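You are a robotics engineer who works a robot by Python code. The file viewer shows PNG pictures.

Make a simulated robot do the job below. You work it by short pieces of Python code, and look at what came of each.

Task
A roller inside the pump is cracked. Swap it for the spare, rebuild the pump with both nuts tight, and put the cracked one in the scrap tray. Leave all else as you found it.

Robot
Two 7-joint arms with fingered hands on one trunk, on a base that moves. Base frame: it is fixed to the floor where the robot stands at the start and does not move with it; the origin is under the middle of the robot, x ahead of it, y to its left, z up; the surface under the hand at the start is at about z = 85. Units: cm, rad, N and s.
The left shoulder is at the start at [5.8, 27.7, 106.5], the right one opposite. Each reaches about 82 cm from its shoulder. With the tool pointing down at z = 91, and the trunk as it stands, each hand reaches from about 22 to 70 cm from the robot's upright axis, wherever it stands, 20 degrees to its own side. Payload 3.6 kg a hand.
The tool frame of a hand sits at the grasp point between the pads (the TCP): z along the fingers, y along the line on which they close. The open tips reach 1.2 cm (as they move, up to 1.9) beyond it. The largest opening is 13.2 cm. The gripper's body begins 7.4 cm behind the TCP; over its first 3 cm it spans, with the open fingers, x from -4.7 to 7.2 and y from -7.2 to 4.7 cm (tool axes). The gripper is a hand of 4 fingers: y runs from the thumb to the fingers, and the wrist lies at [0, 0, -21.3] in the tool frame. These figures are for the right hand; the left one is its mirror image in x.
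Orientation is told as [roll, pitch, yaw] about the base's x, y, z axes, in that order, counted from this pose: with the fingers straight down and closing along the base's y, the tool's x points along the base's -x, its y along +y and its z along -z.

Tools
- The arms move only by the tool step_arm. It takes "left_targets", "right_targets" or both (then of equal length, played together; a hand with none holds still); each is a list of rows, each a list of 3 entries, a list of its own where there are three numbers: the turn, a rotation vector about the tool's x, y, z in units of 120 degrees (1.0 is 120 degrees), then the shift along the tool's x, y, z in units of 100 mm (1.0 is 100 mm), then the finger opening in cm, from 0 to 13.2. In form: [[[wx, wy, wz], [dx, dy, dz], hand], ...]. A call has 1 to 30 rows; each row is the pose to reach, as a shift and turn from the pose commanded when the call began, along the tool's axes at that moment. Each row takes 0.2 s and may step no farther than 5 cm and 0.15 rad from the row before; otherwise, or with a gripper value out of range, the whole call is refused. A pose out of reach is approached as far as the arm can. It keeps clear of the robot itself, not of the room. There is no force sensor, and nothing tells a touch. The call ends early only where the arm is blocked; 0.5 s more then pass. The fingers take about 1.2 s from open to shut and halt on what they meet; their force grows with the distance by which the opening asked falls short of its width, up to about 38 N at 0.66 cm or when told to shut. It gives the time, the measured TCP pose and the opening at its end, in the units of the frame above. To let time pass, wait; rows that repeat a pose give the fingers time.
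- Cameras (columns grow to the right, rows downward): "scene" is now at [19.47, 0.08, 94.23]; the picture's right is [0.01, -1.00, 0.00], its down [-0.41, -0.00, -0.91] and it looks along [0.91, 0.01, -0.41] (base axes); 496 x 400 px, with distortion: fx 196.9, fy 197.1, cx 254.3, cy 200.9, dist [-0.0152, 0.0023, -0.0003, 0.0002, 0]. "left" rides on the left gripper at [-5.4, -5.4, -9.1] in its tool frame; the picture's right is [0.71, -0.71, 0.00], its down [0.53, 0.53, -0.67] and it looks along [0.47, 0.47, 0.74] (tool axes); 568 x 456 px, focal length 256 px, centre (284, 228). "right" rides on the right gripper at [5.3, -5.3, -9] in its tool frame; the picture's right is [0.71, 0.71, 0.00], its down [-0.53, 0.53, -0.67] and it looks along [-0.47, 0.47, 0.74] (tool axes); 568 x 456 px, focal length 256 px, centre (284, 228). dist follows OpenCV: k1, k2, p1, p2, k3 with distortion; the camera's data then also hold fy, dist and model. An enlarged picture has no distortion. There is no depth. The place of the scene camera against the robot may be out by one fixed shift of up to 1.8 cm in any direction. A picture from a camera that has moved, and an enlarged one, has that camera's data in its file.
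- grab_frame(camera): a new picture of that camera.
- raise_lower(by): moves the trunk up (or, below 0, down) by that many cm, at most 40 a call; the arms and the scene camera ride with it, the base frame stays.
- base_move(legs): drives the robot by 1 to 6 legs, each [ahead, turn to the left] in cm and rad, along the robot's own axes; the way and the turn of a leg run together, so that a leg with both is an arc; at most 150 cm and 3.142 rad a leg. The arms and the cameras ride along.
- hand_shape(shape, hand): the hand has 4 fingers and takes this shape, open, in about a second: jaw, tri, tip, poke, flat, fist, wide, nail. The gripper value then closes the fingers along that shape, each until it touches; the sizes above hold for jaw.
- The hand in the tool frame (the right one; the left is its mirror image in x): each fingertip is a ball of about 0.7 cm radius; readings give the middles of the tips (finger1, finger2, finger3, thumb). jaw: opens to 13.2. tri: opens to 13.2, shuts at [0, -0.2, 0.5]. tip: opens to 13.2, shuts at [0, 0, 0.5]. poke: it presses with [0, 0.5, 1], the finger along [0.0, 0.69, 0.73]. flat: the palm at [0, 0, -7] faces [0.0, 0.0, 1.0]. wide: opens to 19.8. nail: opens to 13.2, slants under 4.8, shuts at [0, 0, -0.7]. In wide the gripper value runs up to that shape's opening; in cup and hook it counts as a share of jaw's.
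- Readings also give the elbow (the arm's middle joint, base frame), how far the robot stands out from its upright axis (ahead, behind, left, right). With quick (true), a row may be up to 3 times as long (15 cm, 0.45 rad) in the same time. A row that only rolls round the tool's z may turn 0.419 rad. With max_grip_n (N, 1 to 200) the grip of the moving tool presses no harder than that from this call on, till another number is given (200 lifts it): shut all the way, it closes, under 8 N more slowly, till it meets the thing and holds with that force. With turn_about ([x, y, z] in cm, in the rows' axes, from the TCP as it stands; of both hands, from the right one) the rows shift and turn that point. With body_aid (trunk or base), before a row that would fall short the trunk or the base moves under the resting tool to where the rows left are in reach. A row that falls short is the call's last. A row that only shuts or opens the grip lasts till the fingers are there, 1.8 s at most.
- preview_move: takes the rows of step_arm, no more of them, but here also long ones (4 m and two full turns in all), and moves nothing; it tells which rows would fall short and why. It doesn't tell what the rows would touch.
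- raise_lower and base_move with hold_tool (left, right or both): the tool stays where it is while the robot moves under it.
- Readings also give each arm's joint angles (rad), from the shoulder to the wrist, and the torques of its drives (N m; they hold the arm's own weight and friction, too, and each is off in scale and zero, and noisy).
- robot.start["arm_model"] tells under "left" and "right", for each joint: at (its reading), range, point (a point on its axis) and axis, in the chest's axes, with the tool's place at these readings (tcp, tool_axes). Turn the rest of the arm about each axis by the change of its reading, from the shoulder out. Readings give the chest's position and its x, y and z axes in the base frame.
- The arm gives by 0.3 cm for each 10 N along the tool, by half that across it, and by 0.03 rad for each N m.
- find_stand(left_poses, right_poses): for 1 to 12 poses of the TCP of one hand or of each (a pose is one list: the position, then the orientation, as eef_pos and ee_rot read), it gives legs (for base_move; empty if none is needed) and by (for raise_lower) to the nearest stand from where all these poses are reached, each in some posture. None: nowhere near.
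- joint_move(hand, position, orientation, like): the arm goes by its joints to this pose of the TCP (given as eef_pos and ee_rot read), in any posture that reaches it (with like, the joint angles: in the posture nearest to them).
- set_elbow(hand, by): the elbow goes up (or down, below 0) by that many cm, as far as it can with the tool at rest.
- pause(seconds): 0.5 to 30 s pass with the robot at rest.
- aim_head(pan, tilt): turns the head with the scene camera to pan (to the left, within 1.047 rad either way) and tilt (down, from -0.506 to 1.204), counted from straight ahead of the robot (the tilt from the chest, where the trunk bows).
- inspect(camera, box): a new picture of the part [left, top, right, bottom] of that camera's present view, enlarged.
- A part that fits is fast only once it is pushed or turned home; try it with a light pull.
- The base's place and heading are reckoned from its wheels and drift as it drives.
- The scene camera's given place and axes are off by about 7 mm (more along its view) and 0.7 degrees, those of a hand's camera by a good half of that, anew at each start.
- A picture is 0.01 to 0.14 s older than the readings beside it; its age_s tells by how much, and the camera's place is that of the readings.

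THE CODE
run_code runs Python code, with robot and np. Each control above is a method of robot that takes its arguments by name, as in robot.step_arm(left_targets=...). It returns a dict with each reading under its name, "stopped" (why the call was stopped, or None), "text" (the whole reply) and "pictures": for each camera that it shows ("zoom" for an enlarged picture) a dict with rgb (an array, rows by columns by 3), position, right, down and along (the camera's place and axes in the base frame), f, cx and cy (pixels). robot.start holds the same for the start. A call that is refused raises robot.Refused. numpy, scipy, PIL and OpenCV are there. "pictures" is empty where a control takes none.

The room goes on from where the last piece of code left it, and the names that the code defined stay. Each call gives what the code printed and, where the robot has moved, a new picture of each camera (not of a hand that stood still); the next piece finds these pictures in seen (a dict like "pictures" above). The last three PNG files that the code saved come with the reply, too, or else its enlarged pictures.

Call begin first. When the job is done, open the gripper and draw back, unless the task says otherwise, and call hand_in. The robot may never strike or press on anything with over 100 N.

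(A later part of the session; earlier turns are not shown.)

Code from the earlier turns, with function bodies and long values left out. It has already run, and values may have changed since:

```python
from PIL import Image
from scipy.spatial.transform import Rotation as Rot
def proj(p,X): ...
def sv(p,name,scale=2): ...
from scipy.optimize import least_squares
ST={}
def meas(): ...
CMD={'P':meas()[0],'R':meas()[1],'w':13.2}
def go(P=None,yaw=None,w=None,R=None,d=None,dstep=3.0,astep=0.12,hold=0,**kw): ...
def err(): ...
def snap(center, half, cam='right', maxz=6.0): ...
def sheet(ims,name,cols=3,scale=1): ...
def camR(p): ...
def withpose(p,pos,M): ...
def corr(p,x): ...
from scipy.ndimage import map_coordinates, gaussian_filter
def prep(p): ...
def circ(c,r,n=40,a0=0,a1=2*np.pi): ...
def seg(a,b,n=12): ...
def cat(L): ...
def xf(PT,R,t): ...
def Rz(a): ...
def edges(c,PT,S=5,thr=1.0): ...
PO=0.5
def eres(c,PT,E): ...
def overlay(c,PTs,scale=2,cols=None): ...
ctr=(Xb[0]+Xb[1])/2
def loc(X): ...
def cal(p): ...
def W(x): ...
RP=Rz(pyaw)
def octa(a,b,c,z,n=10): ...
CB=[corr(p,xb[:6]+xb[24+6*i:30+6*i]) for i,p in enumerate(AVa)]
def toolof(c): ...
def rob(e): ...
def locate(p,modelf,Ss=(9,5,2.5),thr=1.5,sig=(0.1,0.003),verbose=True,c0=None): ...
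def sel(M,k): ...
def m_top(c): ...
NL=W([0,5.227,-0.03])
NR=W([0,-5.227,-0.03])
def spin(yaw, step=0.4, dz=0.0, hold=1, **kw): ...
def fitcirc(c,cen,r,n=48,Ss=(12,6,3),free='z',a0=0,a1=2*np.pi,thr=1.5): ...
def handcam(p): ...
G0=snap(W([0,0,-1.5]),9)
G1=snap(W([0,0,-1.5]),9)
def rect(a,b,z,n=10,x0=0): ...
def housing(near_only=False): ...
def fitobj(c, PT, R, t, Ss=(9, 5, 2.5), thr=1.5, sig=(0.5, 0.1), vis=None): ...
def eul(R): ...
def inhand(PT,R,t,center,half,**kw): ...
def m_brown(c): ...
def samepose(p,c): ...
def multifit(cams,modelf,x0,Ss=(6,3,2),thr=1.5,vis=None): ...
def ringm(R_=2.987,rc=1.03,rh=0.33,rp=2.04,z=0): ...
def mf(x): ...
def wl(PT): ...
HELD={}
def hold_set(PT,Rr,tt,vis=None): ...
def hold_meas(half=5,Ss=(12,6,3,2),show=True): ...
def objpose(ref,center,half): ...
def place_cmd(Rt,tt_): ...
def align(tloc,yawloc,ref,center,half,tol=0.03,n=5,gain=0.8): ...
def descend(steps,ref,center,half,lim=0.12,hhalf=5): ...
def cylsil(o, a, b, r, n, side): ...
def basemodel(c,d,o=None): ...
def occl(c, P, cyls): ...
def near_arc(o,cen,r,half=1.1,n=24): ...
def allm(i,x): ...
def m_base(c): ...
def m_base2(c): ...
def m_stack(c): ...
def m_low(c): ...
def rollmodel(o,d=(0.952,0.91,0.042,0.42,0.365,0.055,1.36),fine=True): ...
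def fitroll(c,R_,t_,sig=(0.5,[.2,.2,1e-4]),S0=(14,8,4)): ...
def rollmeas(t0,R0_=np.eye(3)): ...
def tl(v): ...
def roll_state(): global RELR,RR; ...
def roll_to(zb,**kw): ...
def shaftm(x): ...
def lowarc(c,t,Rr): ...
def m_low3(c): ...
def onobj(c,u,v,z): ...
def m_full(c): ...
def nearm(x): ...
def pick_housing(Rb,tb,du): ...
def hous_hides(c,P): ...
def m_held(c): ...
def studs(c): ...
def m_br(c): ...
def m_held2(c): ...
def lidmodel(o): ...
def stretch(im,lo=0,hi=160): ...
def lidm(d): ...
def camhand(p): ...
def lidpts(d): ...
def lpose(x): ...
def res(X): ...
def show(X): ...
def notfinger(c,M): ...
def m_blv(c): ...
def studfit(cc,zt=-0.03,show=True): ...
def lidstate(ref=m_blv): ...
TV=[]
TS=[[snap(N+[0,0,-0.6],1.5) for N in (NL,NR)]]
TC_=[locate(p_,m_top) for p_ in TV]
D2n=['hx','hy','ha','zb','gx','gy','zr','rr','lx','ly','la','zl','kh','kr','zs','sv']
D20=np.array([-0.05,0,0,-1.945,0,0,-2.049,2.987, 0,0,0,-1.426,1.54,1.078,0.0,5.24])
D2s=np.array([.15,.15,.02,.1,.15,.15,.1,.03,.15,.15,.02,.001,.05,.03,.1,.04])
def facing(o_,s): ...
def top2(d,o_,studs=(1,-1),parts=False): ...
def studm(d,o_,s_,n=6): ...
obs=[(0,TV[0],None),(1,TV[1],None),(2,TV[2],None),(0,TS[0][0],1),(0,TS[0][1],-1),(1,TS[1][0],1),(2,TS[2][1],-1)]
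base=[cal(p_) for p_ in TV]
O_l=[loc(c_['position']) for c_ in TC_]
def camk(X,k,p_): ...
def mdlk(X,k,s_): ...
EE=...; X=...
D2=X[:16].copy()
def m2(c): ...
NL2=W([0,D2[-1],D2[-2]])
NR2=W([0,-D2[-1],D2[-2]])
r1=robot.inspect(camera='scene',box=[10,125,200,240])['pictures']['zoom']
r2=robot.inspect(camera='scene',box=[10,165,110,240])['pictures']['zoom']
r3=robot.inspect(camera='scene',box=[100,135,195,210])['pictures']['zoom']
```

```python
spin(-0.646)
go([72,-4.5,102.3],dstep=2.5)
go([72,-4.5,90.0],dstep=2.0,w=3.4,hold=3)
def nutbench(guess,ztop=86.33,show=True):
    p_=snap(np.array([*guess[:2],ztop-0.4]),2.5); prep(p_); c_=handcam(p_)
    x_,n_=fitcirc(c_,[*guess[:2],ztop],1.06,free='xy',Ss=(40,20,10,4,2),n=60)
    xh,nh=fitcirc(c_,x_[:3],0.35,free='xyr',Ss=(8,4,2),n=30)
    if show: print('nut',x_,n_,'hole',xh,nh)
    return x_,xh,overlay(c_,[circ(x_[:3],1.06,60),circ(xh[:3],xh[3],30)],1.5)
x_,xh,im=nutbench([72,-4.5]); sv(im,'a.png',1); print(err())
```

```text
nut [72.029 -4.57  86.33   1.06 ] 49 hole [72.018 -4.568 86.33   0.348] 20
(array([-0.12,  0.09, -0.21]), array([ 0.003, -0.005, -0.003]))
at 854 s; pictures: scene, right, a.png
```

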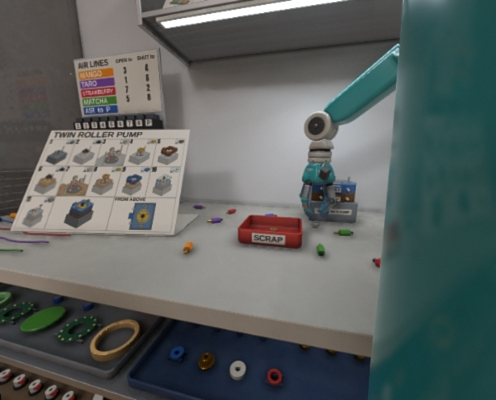

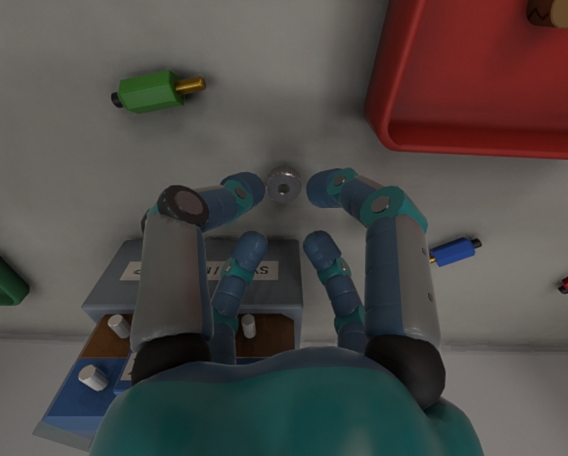

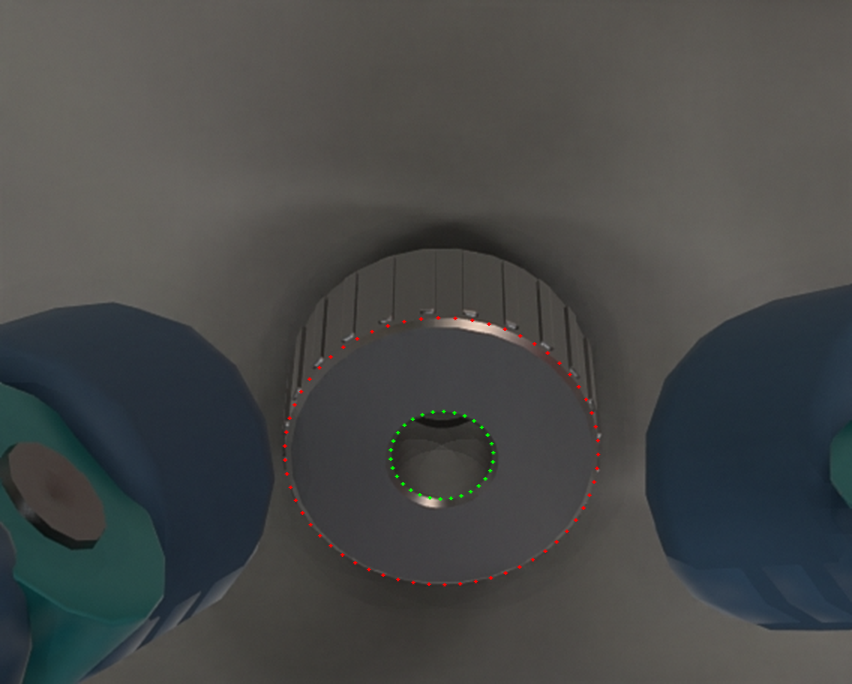

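```python
go([x_[0],x_[1],87.6],dstep=0.8,w=3.3,hold=2)
print(meas()[0],err())
dz=err()[0][2]
x_,xh,im=nutbench(x_,86.3-dz)
go([x_[0],x_[1],86.45-dz],dstep=0.4,hold=2)
print(meas()[0],err())
x_,xh,im2=nutbench(x_,86.3-err()[0][2])
sheet([im,im2],'a.png',2,1); print(CMD['P'])
```

```text
[72.01 -4.59 87.62] (array([-0.019, -0.02 ,  0.02 ]), array([ 0.002, -0.006, -0.002]))
nut [71.97  -4.548 86.28   1.06 ] 46 hole [71.962 -4.547 86.28   0.345] 27
[71.93 -4.47 86.43] (array([-0.04 ,  0.078,  0.   ]), array([-0.001, -0.007, -0.003]))
nut [71.993 -4.542 86.3    1.06 ] 22 hole [71.999 -4.525 86.3    0.34 ] 26
[71.97  -4.548 86.43 ]
at 856 s; pictures: scene, right, a.png
```

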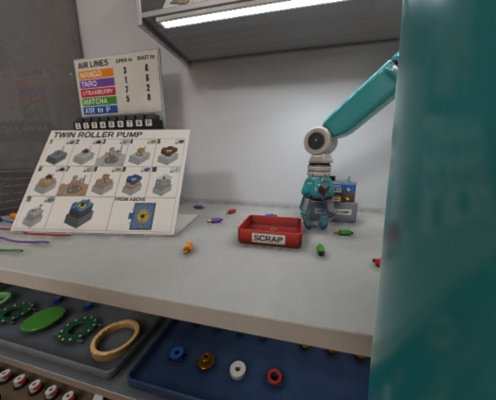

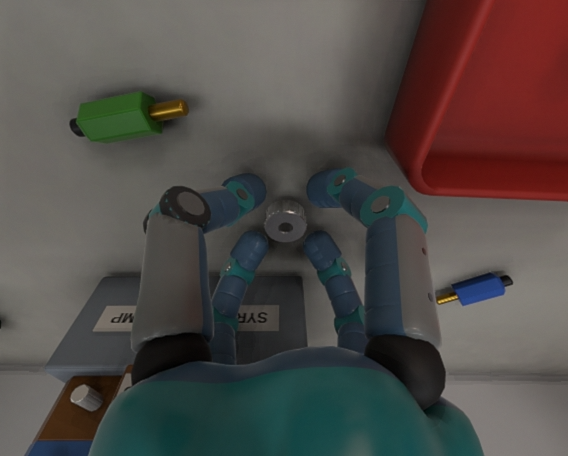

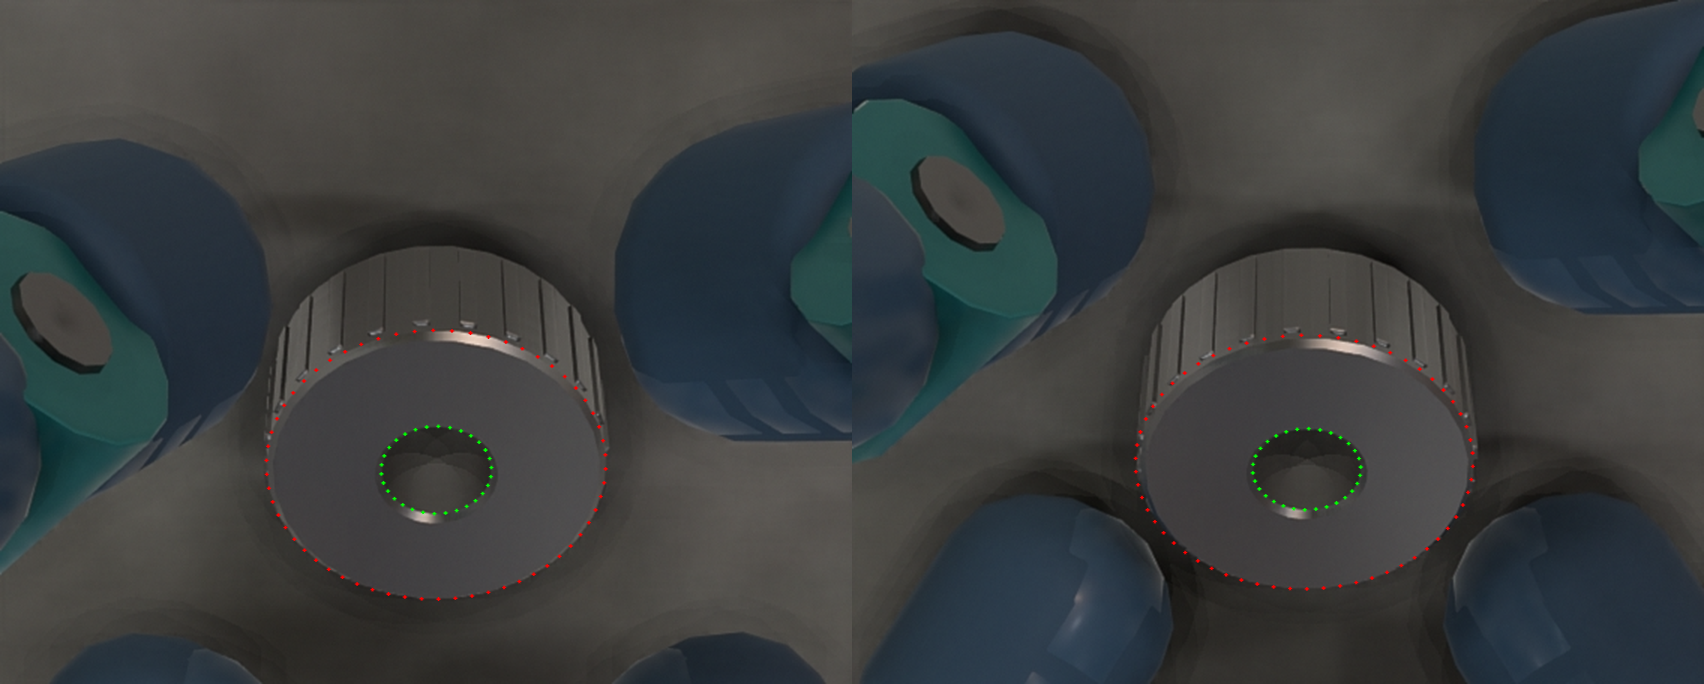

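```python
go(w=0,max_grip_n=4,hold=1); print(ST['right_width'],meas()[0])
go(d=[0,0,0.5],dstep=0.25); go(d=[0,0,4.5],dstep=1.0,hold=2); print(ST['right_width'],meas()[0])
pn=snap(CMD['P']+[0,0,-0.4],2); prep(pn); sv(stretch(pn['rgb'],0,140),'a.png',2)
```

```text
1.49 [71.93 -4.47 86.44]
1.4 [71.89 -4.49 91.46]
at 860 s; pictures: scene, right, a.png
```

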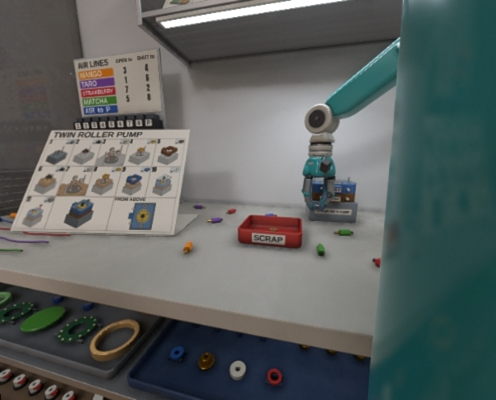

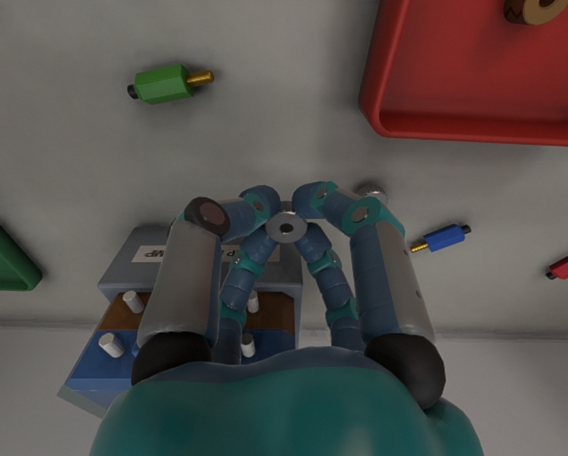

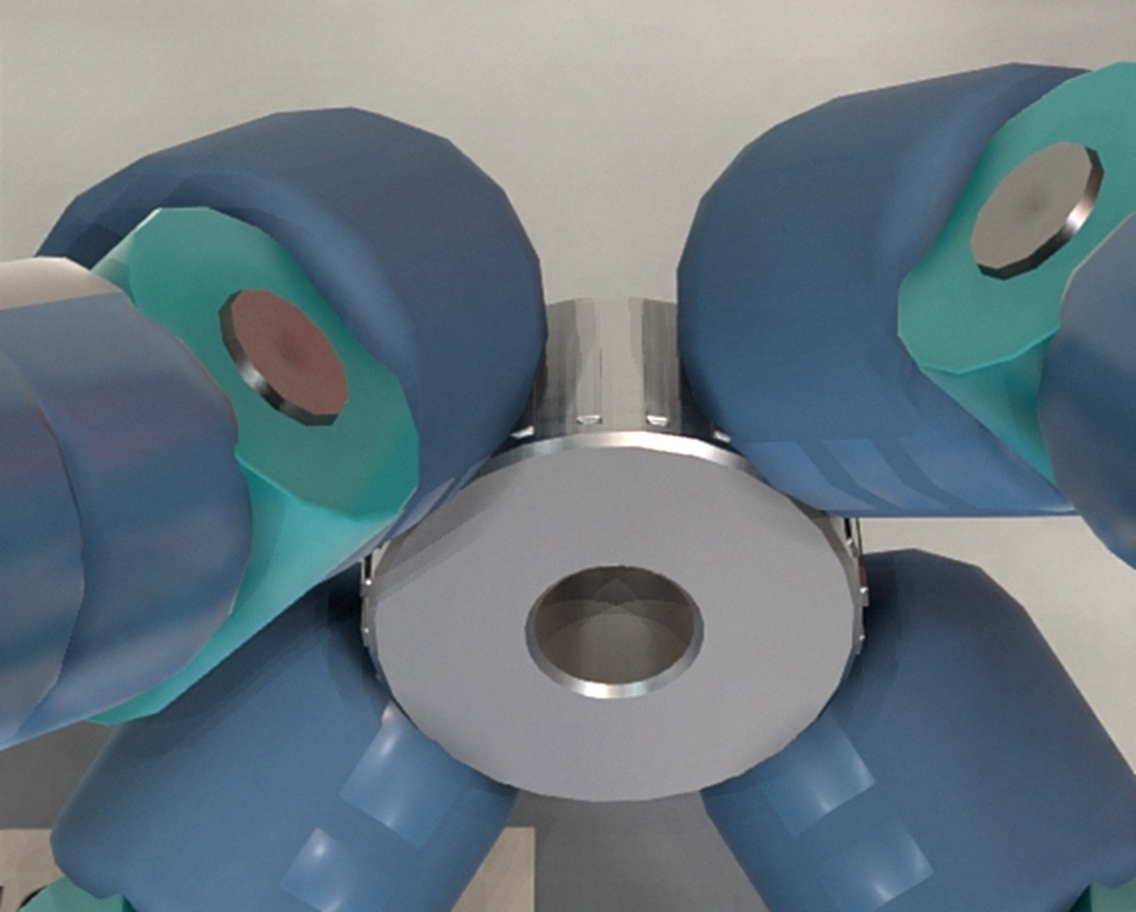

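```python
def nutm(d,o_):
    r1,r2,h=d; a=np.arctan2(o_[1],o_[0])
    return cat([circ([0,0,0],r1,60),circ([0,0,0],r2,24),circ([0,0,-h],1.06,6,a-0.2,a+0.2)])
c_=handcam(pn)
for z0 in (-0.05,-0.14,-0.23):
    x1,n1=fitcirc(c_,CMD['P']+[0,0,z0],1.03,free='xy',Ss=(40,20,10),n=60)
    x1,n1=fitcirc(c_,x1[:3],1.02,free='xyr',Ss=(6,3,2),n=60)
    x2,n2=fitcirc(c_,x1[:3],0.385,free='xyr',Ss=(3,2),n=30)
    print(z0,x1-np.r_[CMD['P'],0],n1,x2-np.r_[CMD['P'],0],n2)
ims=[overlay(c_,[circ(x1[:3],x1[3],60),circ(x2[:3],x2[3],30)],1)]
for k,v in enumerate(CB):
    for N in (NL,NR):
        uv=proj(v,N)[0]; dist=(N-v['position'])@v['along']; s=v['f']/dist
        if 20<uv[0]<548 and 20<uv[1]<436 and s>40:
            xa,na=fitcirc(v,[N[0],N[1],98.175],1.02,free='xyr',Ss=(3,2,1.5),n=60)
            print(k,round(s),xa-np.r_[N,0],na)
            if len(ims)<6: ims.append(overlay(v,[circ(xa[:3],xa[3],40)],1))
sheet(ims,'a.png',3,1)
```

```text
-0.05 [ 0.016  0.043 -0.05   1.031] 31 [ 0.049  0.066 -0.05   0.375] 30
-0.14 [ 0.124  0.076 -0.14   1.014] 50 [ 0.128  0.078 -0.14   0.379] 30
-0.23 [ 0.203  0.088 -0.23   1.023] 50 [ 0.208  0.091 -0.23   0.382] 30
4 42 [ 0.008  0.008 -0.049  1.039] 44
5 42 [ 0.021  0.007 -0.049  1.042] 43
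7 41 [ 0.01   0.008 -0.049  1.041] 45
8 41 [ 0.007 -0.012 -0.049  1.018] 32
10 44 [ 0.006 -0.014 -0.049  1.016] 37
11 44 [ 0.022  0.023 -0.049  1.039] 47
12 41 [-0.001  0.006 -0.049  1.051] 48
14 40 [-0.016  0.014 -0.049  1.054] 47
15 44 [-0.032 -0.022 -0.049  1.049] 39
16 44 [ 0.017  0.019 -0.049  1.04 ] 45
at 860 s; pictures: a.png
```

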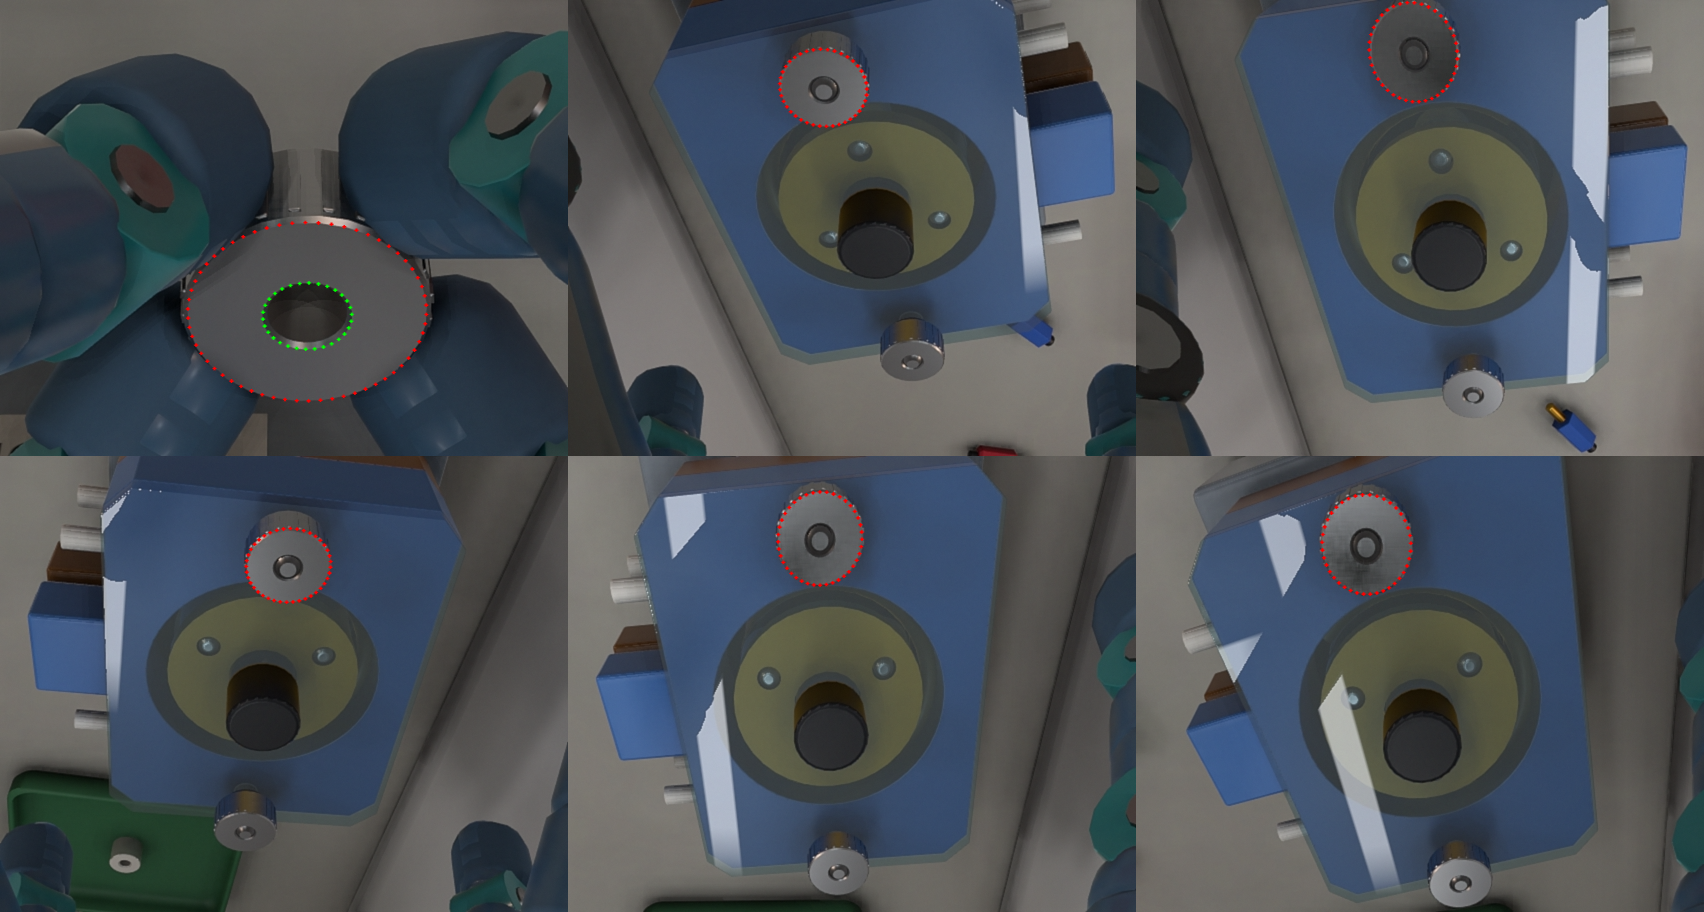

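```python
def fit2(views,d0,studs=False):
    base=[dict(v) for v in views]; n=len(views); Ol=[loc(v['position']) for v in views]
    for v in base: prep(v)
    X=np.r_[d0,np.zeros(6*n)]
    ck=lambda X,k: corr(base[k],X[16+6*k:22+6*k]); mk=lambda X,k: wl(top2(X[:16],Ol[k],studs=()))
    sg=D2s.copy(); sg[8:11]=0.001
    for S_ in (3,2,1.5):
        EE=[edges(ck(X,k),mk(X,k),S=S_,thr=0.8) for k in range(n)]
        X=least_squares(lambda X:np.concatenate([(X[:16]-d0)/sg,(X[16:].reshape(n,6)/np.array([.1]*3+[.003]*3)).ravel()]+[rob(eres(ck(X,k),mk(X,k),EE[k])/max(.35,S_/5)) for k in range(n)]),X,x_scale=0.01).x
    print(dict(zip(D2n,np.round(X[:14],3).tolist())))
    return X
d0=D20.copy(); d0[0]=0; d0[12]=1.51
Xo=fit2([CB[k] for k in (0,1,2,3,4,7,10,11)],d0)
Xn=fit2(TC_,D2)
sheet([G0,G1,CB[0],TV[0]],'a.png',2,1.4)
```

```text
{'hx': -0.003, 'hy': 0.006, 'ha': -0.001, 'zb': -1.944, 'gx': 0.005, 'gy': 0.044, 'zr': -2.048, 'rr': 2.989, 'lx': -0.0, 'ly': 0.0, 'la': -0.0, 'zl': -1.426, 'kh': 1.545, 'kr': 1.07}
{'hx': -0.069, 'hy': 0.001, 'ha': -0.002, 'zb': -1.973, 'gx': -0.019, 'gy': -0.024, 'zr': -2.072, 'rr': 2.996, 'lx': -0.07, 'ly': -0.066, 'la': -0.001, 'zl': -1.426, 'kh': 1.5, 'kr': 1.086}
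at 860 s; pictures: a.png
```

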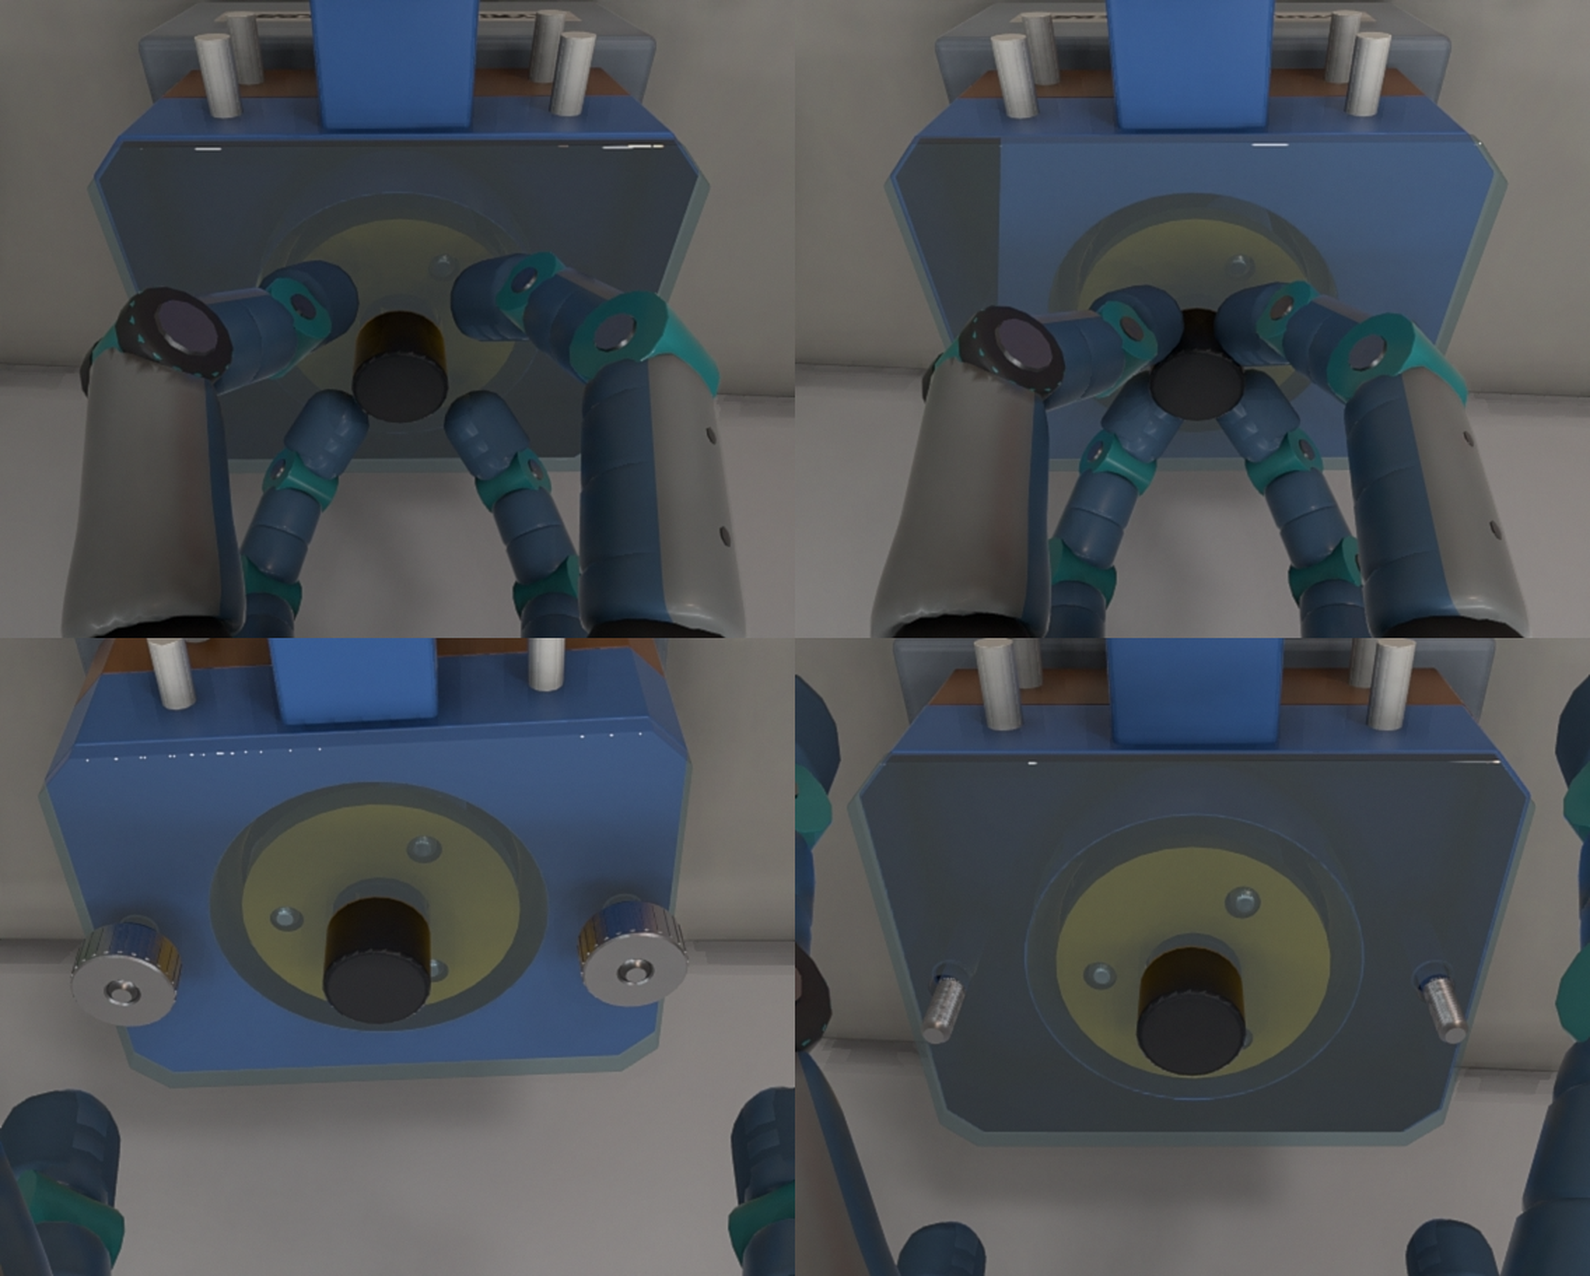

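```python
NUTM=cat([circ([0,0,0],1.016,60),circ([0,0,0],0.38,24)])
hold_set(NUTM,np.eye(3),CMD['P']+np.array([0.14,0.078,-0.16]))
def nutmeas(Ss=(10,5,3,2),show=True):
    p_=snap(CMD['P']+[0,0,-0.3],2); prep(p_); c_=handcam(p_)
    R_=CMD['R']@HELD['R'];t_=CMD['P']+CMD['R']@HELD['t']
    Rr_,tt_,n_,M_=fitobj(c_,NUTM,R_,t_,Ss=Ss,thr=1.0,sig=(0.3,np.array([0.1,0.1,0.1])))
    hold_set(NUTM,Rr_,tt_); HELD['im']=overlay(c_,M_,1); HELD['n']=n_; HELD['p']=p_
    if show: print('  nut in hand',tt_-CMD['P'],'axis',Rr_[:,2],'n',n_)
    return Rr_,tt_
nutmeas();nutmeas()
go([72,-4.5,102.0],dstep=2.0)
go([*NR2[:2],102.0],dstep=2.0)
spin(-2.22,step=0.3,hold=2)
nutmeas()
pz=snap(NR2+(ctr-NR2)*0.45+[0,0,-1],8); cc=locate(pz,m2)
q=samepose(snap(NR2+[0,0,-0.3],1.5),cc)
sheet([HELD['im'],overlay(cc,cc['M'],1),overlay(q,wl(studm(D2,loc(q['position']),-1)),1)],'a.png',3,1)
```

```text
nut in hand [ 0.132  0.079 -0.146] axis [0.005 0.009 1.   ] n 80
  nut in hand [ 0.132  0.079 -0.146] axis [0.005 0.009 1.   ] n 79
  nut in hand [ 0.092 -0.129 -0.121] axis [0.003 0.004 1.   ] n 77
  locate: inl 93/172 med 0.30 tool [ 83.831 -13.814 102.092] [ 0.005  0.002 -2.226] d [-0.221 -0.028  0.092] corr [ 0.026  0.161 -0.003]
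at 866 s; pictures: scene, right, a.png
```

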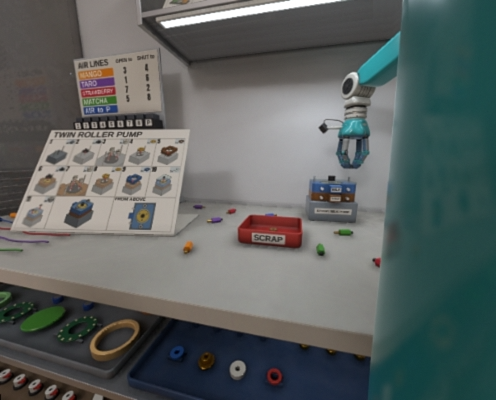

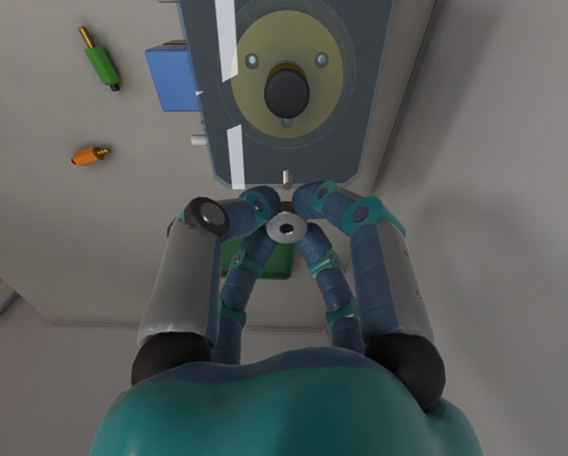

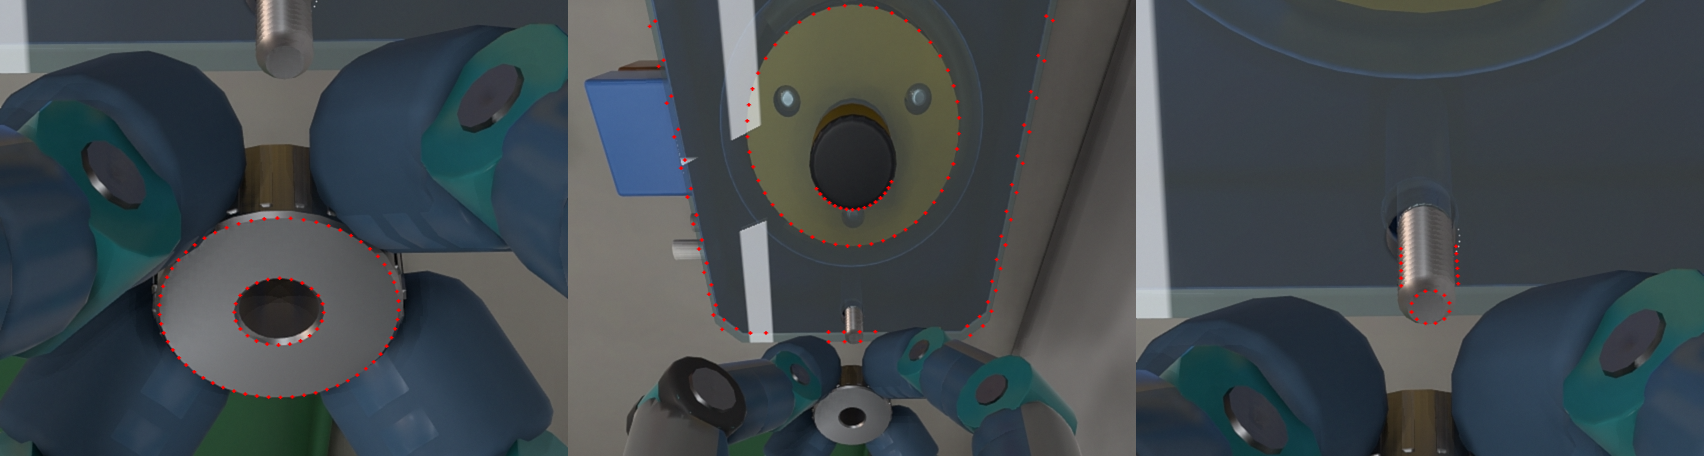

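```python
def nutvis(c_,M,nt):
    # points not hidden by the held nut (image rows above its near bottom edge)
    a=np.arctan2(*(np.array(c_['position'])-nt)[1::-1])
    vb=proj(c_,nt+np.array([1.06*np.cos(a),1.06*np.sin(a),-1.35]))[0][1]
    return proj(c_,M[0])[:,1]<vb-4
def locate2(s_,held=True,verbose=True):
    N=NL2 if s_>0 else NR2
    p1=snap(N+(ctr-N)*0.5+[0,0,-1],8); p2=snap(N+[0,0,-0.6],1.8); prep(p1);prep(p2)
    c0=cal(p1); x=np.zeros(6)
    for S_,S2_ in ((8,20),(4,9),(2.5,4),(1.5,2)):
        c1=corr(c0,x); c2=samepose(p2,c1); M1=m2(c1); M2=wl(studm(D2,loc(c1['position']),s_,12))
        if held:
            TP,TR=toolof(c1); M2=sel(M2,nutvis(c2,M2,TP+TR@HELD['t']))
        E1=edges(c1,M1,S=S_,thr=1.0); E2=edges(c2,M2,S=S2_,thr=1.0) if len(M2[0]) else None
        def f_(x):
            c1=corr(c0,x)
            return np.r_[rob(eres(c1,M1,E1)/max(.35,S_/5)),rob(eres(samepose(p2,c1),M2,E2)/max(.6,S2_/5)) if E2 else [],x[:3]/0.12,x[3:]/0.003]
        x=least_squares(f_,x,x_scale=[.1]*3+[.005]*3).x
    c1=corr(c0,x); c2=samepose(p2,c1); c1['TP'],c1['TR']=toolof(c1); c1['M']=M1
    e1=eres(c1,M1,E1); e2=eres(c2,M2,E2) if E2 else np.zeros(1)
    c1['ims']=[overlay(c1,M1,1),overlay(c2,M2,1) if E2 else p2['rgb']]
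    if verbose: print('  loc2 inl %d/%d med %.2f | stud %d med %.2f'%((abs(e1)<.6).sum(),len(M1[0]),np.median(abs(e1)),len(M2[0]),np.median(abs(e2))),'toolerr',c1['TP']-CMD['P'])
    return c1
def nutstate(s_):
    nutmeas(Ss=(8,4,2),show=False); c1=locate2(s_)
    to=c1['TP']+c1['TR']@HELD['t']; ax=(c1['TR']@HELD['R'])[:,2]; N=NL2 if s_>0 else NR2
    b=to-1.35*ax
    print('  nut bottom vs stud tip',b-N,'axis',ax[:2],'top z %.3f'%to[2],'inhand',HELD['t'],HELD['n'])
    return c1,b-N,ax
def nutalign(s_,h,n=5,tol=0.03,gain=0.8):
    for k in range(n):
        c1,e,ax=nutstate(s_)
        d=np.array([0,0,h])-e
        if (np.linalg.norm(d[:2])<tol and abs(d[2])<0.12 and np.abs(ax[:2]).max()<0.012) or k==n-1: break
        Rn=Rot.from_rotvec(gain*np.cross(ax,[0,0,1])).as_matrix()
        piv=CMD['R']@HELD['t']+[0,0,-1.35]
        go(CMD['P']+d*[gain,gain,1]+piv-Rn@piv,R=Rn@CMD['R'],dstep=0.4,hold=2)
    return c1,e,ax
c1,e,ax=nutalign(-1,0.9,n=3)
sc=snap(NR2+[0,0,0.5],4,cam='scene')
sheet([HELD['im']]+c1['ims']+[sc['rgb']],'a.png',2,1.4)
```

```text
loc2 inl 86/172 med 0.36 | stud 48 med 0.64 toolerr [-0.164 -0.025  0.087]
  nut bottom vs stud tip [-0.077 -0.164  2.317] axis [0.003 0.006] top z 101.965 inhand [-0.048  0.152  0.123] 77
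  loc2 inl 88/156 med 0.26 | stud 14 med 0.60 toolerr [-0.156 -0.034 -0.001]
  nut bottom vs stud tip [ 0.002 -0.051  0.815] axis [-0.009  0.009] top z 100.463 inhand [-0.048  0.148  0.121] 78
  loc2 inl 86/156 med 0.29 | stud 14 med 0.55 toolerr [-0.129 -0.028 -0.027]
  nut bottom vs stud tip [ 0.034 -0.005  0.859] axis [ 0.002 -0.008] top z 100.507 inhand [-0.053  0.165  0.135] 79
at 868 s; pictures: scene, right, a.png
```

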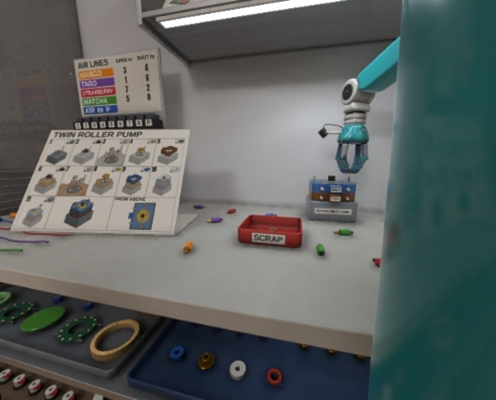

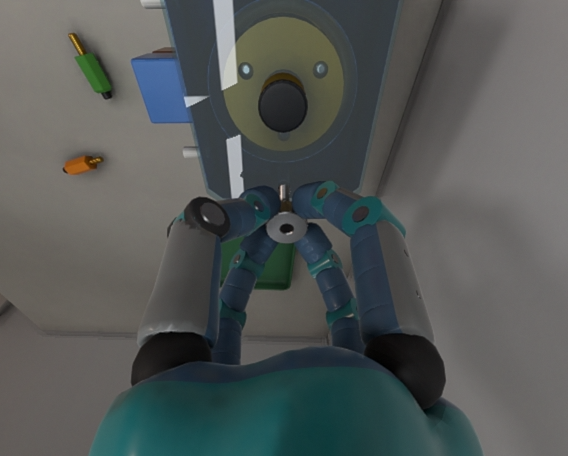

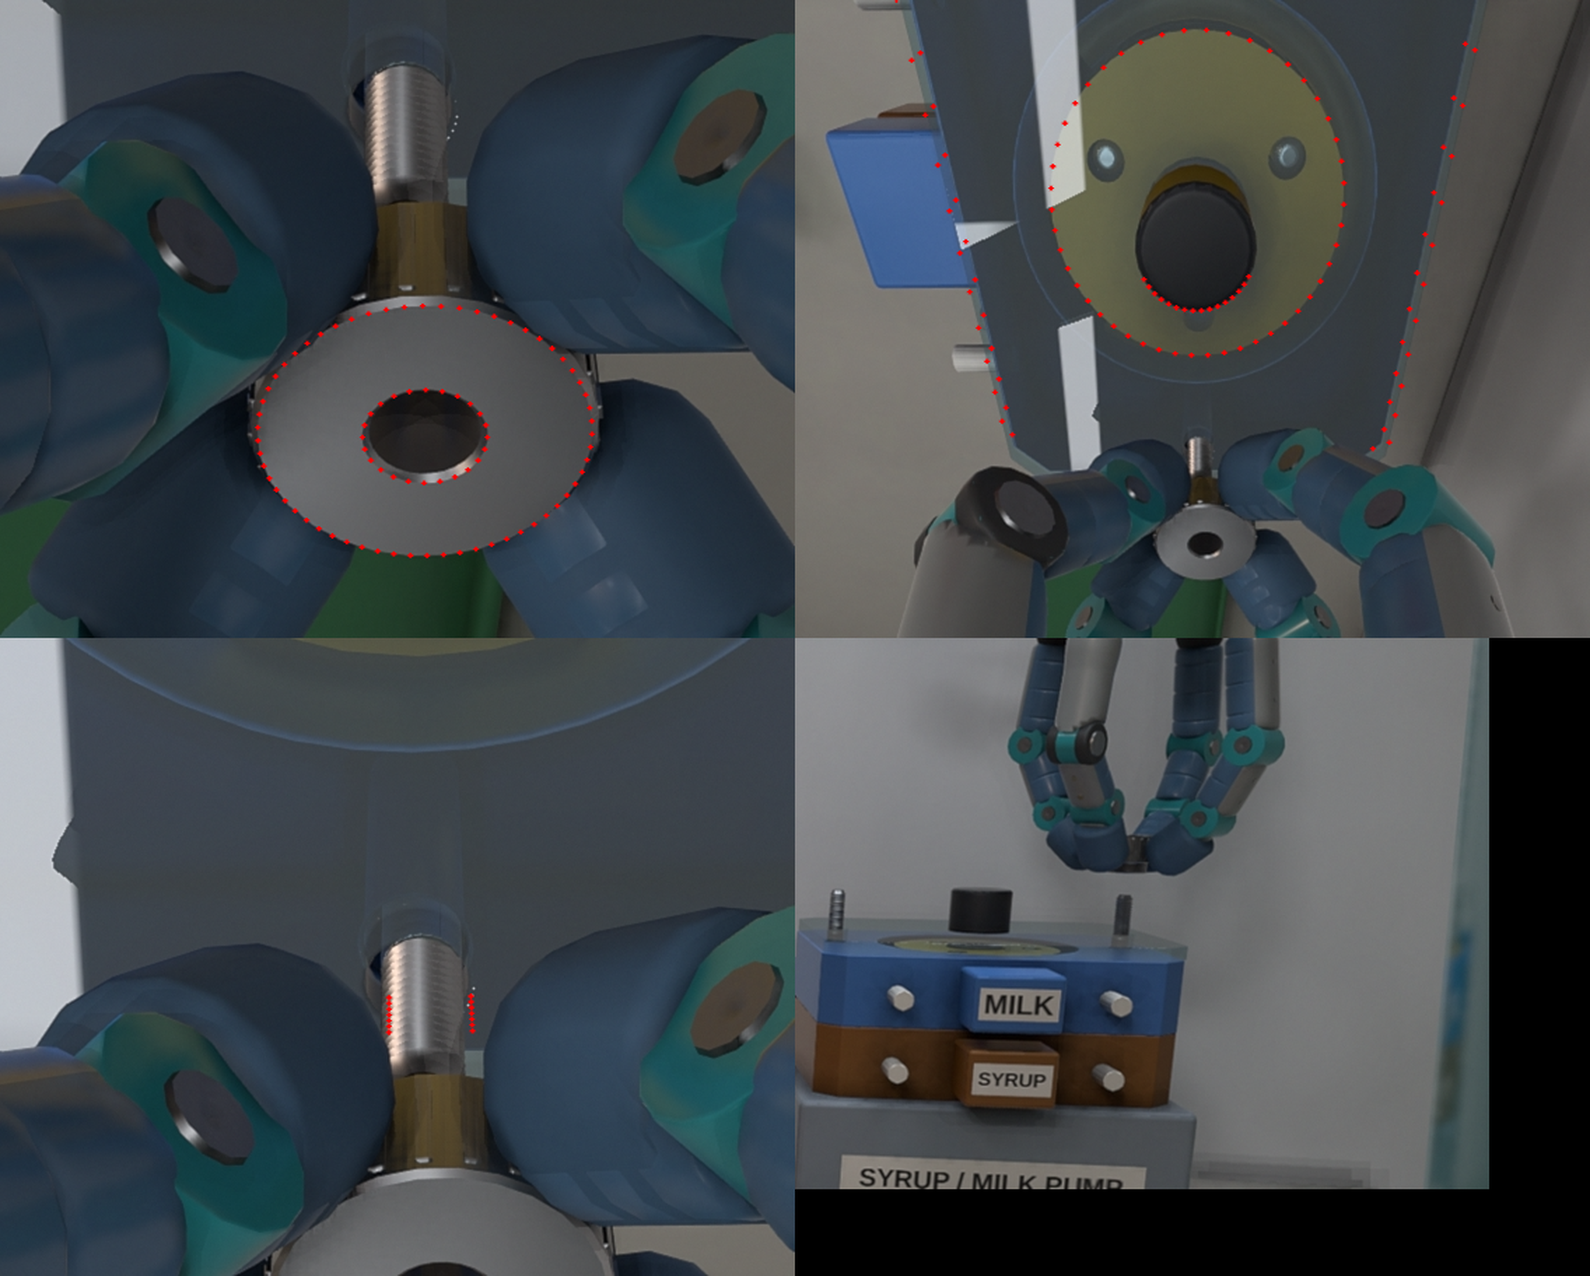

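```python
def m2r(c):
    M=m2(c); l=(M[0]-ctr)@RP; return sel(M,np.hypot(l[:,0],l[:,1])<3.4)
def locate2(s_,held=True,verbose=True):
    N=NL2 if s_>0 else NR2
    p1=snap(N+(ctr-N)*0.5+[0,0,-1],8); p2=snap(N+[0,0,-0.6],1.8); prep(p1);prep(p2)
    c0=cal(p1); x=np.zeros(6)
    for S_,S2_,mf in ((9,0,m2r),(4,0,m2r),(2,8,m2r),(2,4,m2),(1.5,2.5,m2)):
        c1=corr(c0,x); c2=samepose(p2,c1); M1=mf(c1); M2=wl(studm(D2,loc(c1['position']),s_,12))
        if held:
            TP,TR=toolof(c1); M2=sel(M2,nutvis(c2,M2,TP+TR@HELD['t']))
        E1=edges(c1,M1,S=S_,thr=1.0); E2=edges(c2,M2,S=S2_,thr=1.0) if len(M2[0]) and S2_ else None
        def f_(x):
            c1=corr(c0,x)
            return np.r_[rob(eres(c1,M1,E1)/max(.35,S_/5)),rob(eres(samepose(p2,c1),M2,E2)/max(1.0,S2_/4)) if E2 else [],x[:3]/0.12,x[3:]/0.003]
        x=least_squares(f_,x,x_scale=[.1]*3+[.005]*3).x
    c1=corr(c0,x); c2=samepose(p2,c1); c1['TP'],c1['TR']=toolof(c1); c1['M']=M1
    e1=eres(c1,M1,E1); e2=eres(c2,M2,E2) if E2 else np.zeros(1)
    c1['ims']=[overlay(c1,M1,1),overlay(c2,M2,1) if E2 else p2['rgb']]
    if verbose: print('  loc2 inl %d/%d med %.2f | stud %d med %.2f'%((abs(e1)<.6).sum(),len(M1[0]),np.median(abs(e1)),len(M2[0]),np.median(abs(e2))),'toolerr',c1['TP']-CMD['P'],x)
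    return c1
c1,e,ax=nutstate(-1)
def scenecrop(N,k=5):
    sc=snap(N+[0,0,0.5],4,cam='scene'); u,v=proj(sc,N+[0,0,0.5])[0].astype(int)
    im=sc['rgb'][max(0,v-60):v+60,max(0,u-80):u+80]
    return np.array(Image.fromarray(stretch(im,10,130)).resize((im.shape[1]*k,im.shape[0]*k),Image.BICUBIC))
sheet(c1['ims'],'a.png',2,1.4); sv(scenecrop(NR2,8),'b.png',1)
```

```text
loc2 inl 85/156 med 0.29 | stud 14 med 0.80 toolerr [-0.122 -0.029 -0.03 ] [-0.042  0.011 -0.03  -0.    -0.003  0.008]
  nut bottom vs stud tip [ 0.04  -0.006  0.856] axis [ 0.002 -0.008] top z 100.504 inhand [-0.053  0.165  0.135] 79
at 868 s; pictures: a.png, b.png
```

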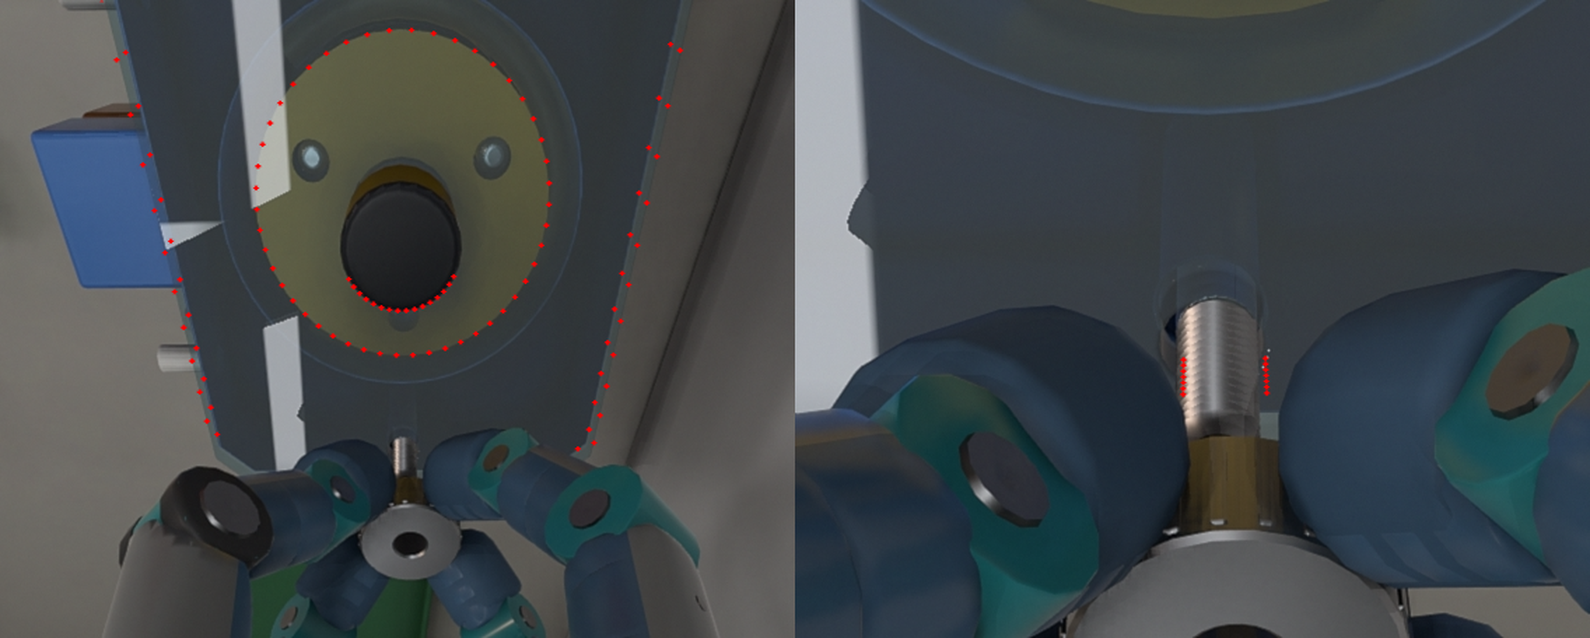

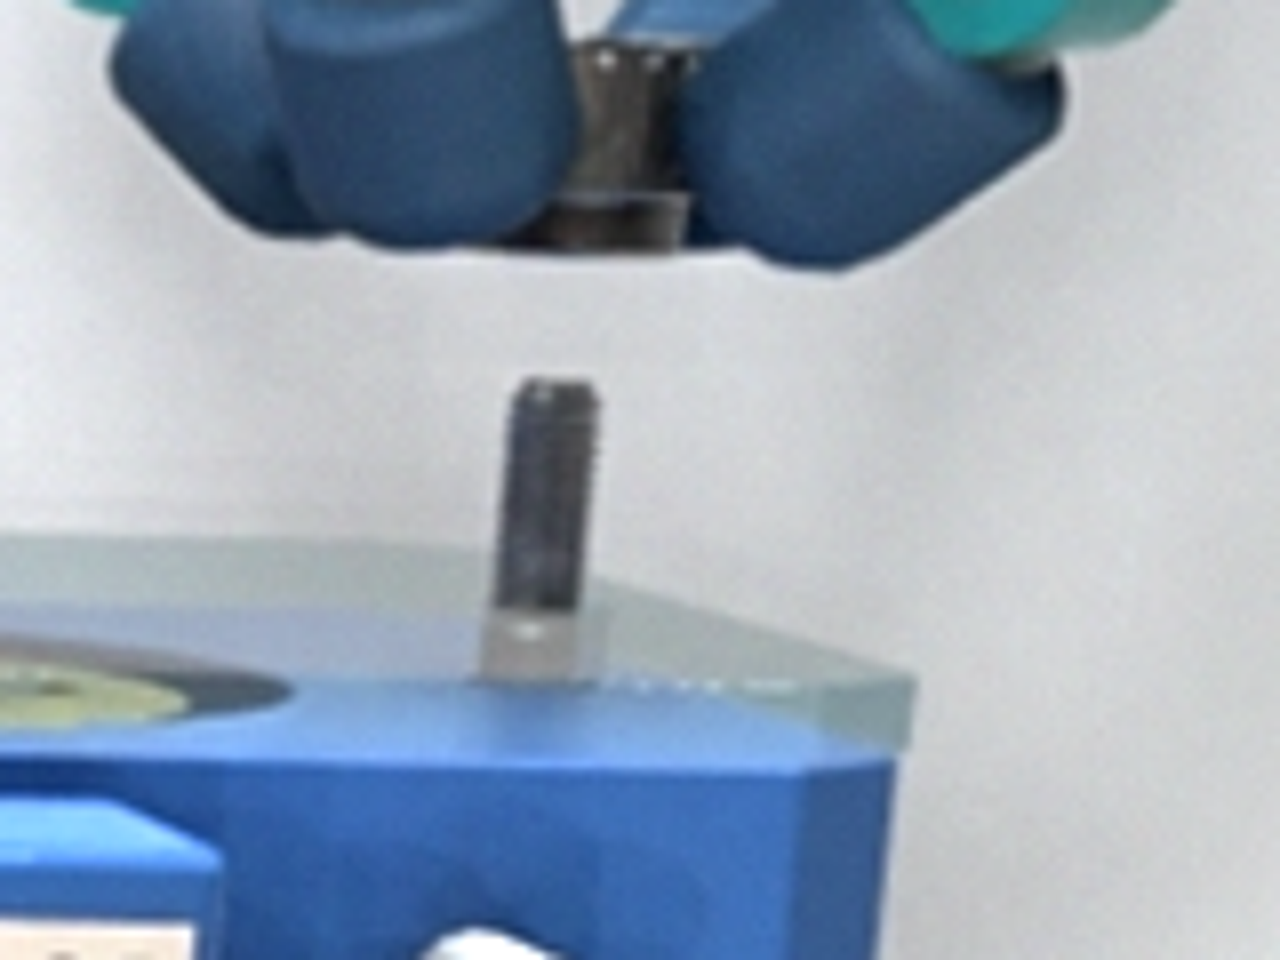

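```python
def lateral(s_,c1,plot=False):
    # offset of the real stud from the model, along the camera's right axis
    N=NL2 if s_>0 else NR2
    q=samepose(snap(N+[0,0,-1.2],1.8),c1); g=q['rgb'].astype(float)
    rt=np.array(q['right'])*[1,1,0]; rt/=np.linalg.norm(rt); xs=np.arange(-0.6,0.601,0.005); pr=[]
    for z in np.arange(-2.1,-1.45,0.03):
        uv=proj(q,N+[0,0,z]+xs[:,None]*rt); pr.append(np.stack([map_coordinates(g[...,k],[uv[:,1]-PO,uv[:,0]-PO],order=1) for k in range(3)]))
    pr=np.mean(pr,0); red=gaussian_filter(pr[0]-0.6*pr[2],1); gr=np.gradient(red)
    k=np.where(abs(xs)<0.15)[0]; sc_=gr[k-60]-gr[k+60]
    iL=np.argmax(np.where(abs(xs+0.3)<0.15,gr,-9)); iR=np.argmin(np.where(abs(xs-0.3)<0.15,gr,9))
    print('  stud edges',xs[iL].round(3),xs[iR].round(3),'mid',xs[k[sc_.argmax()]].round(3),'rt',rt)
    if plot: print(np.round(red[::4]).astype(int))
    return xs[k[sc_.argmax()]]*rt,q
dS,q=lateral(-1,c1,True)
print(e-dS)
sv(overlay(q,seg(NR2+dS+[0,0,-2.1],NR2+dS+[0,0,-1.45],8),2),'a.png',1)
```

```text
stud edges -0.285 0.285 mid 0.015 rt [0.992 0.126 0.   ]
[15 15 15 15 14 15 16 19 17 12  6  3  6 17 27 42 67 87 91 81 67 54 46 44 45 48 49 46 40 35 32 30 29 28 28 28 28 28 27 26 25 23 22 19 19 16 15 16 16 16 16 16 16
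 16 16 16 16 16 16 15 16]
[ 0.025 -0.008  0.856]
at 868 s; pictures: a.png
```

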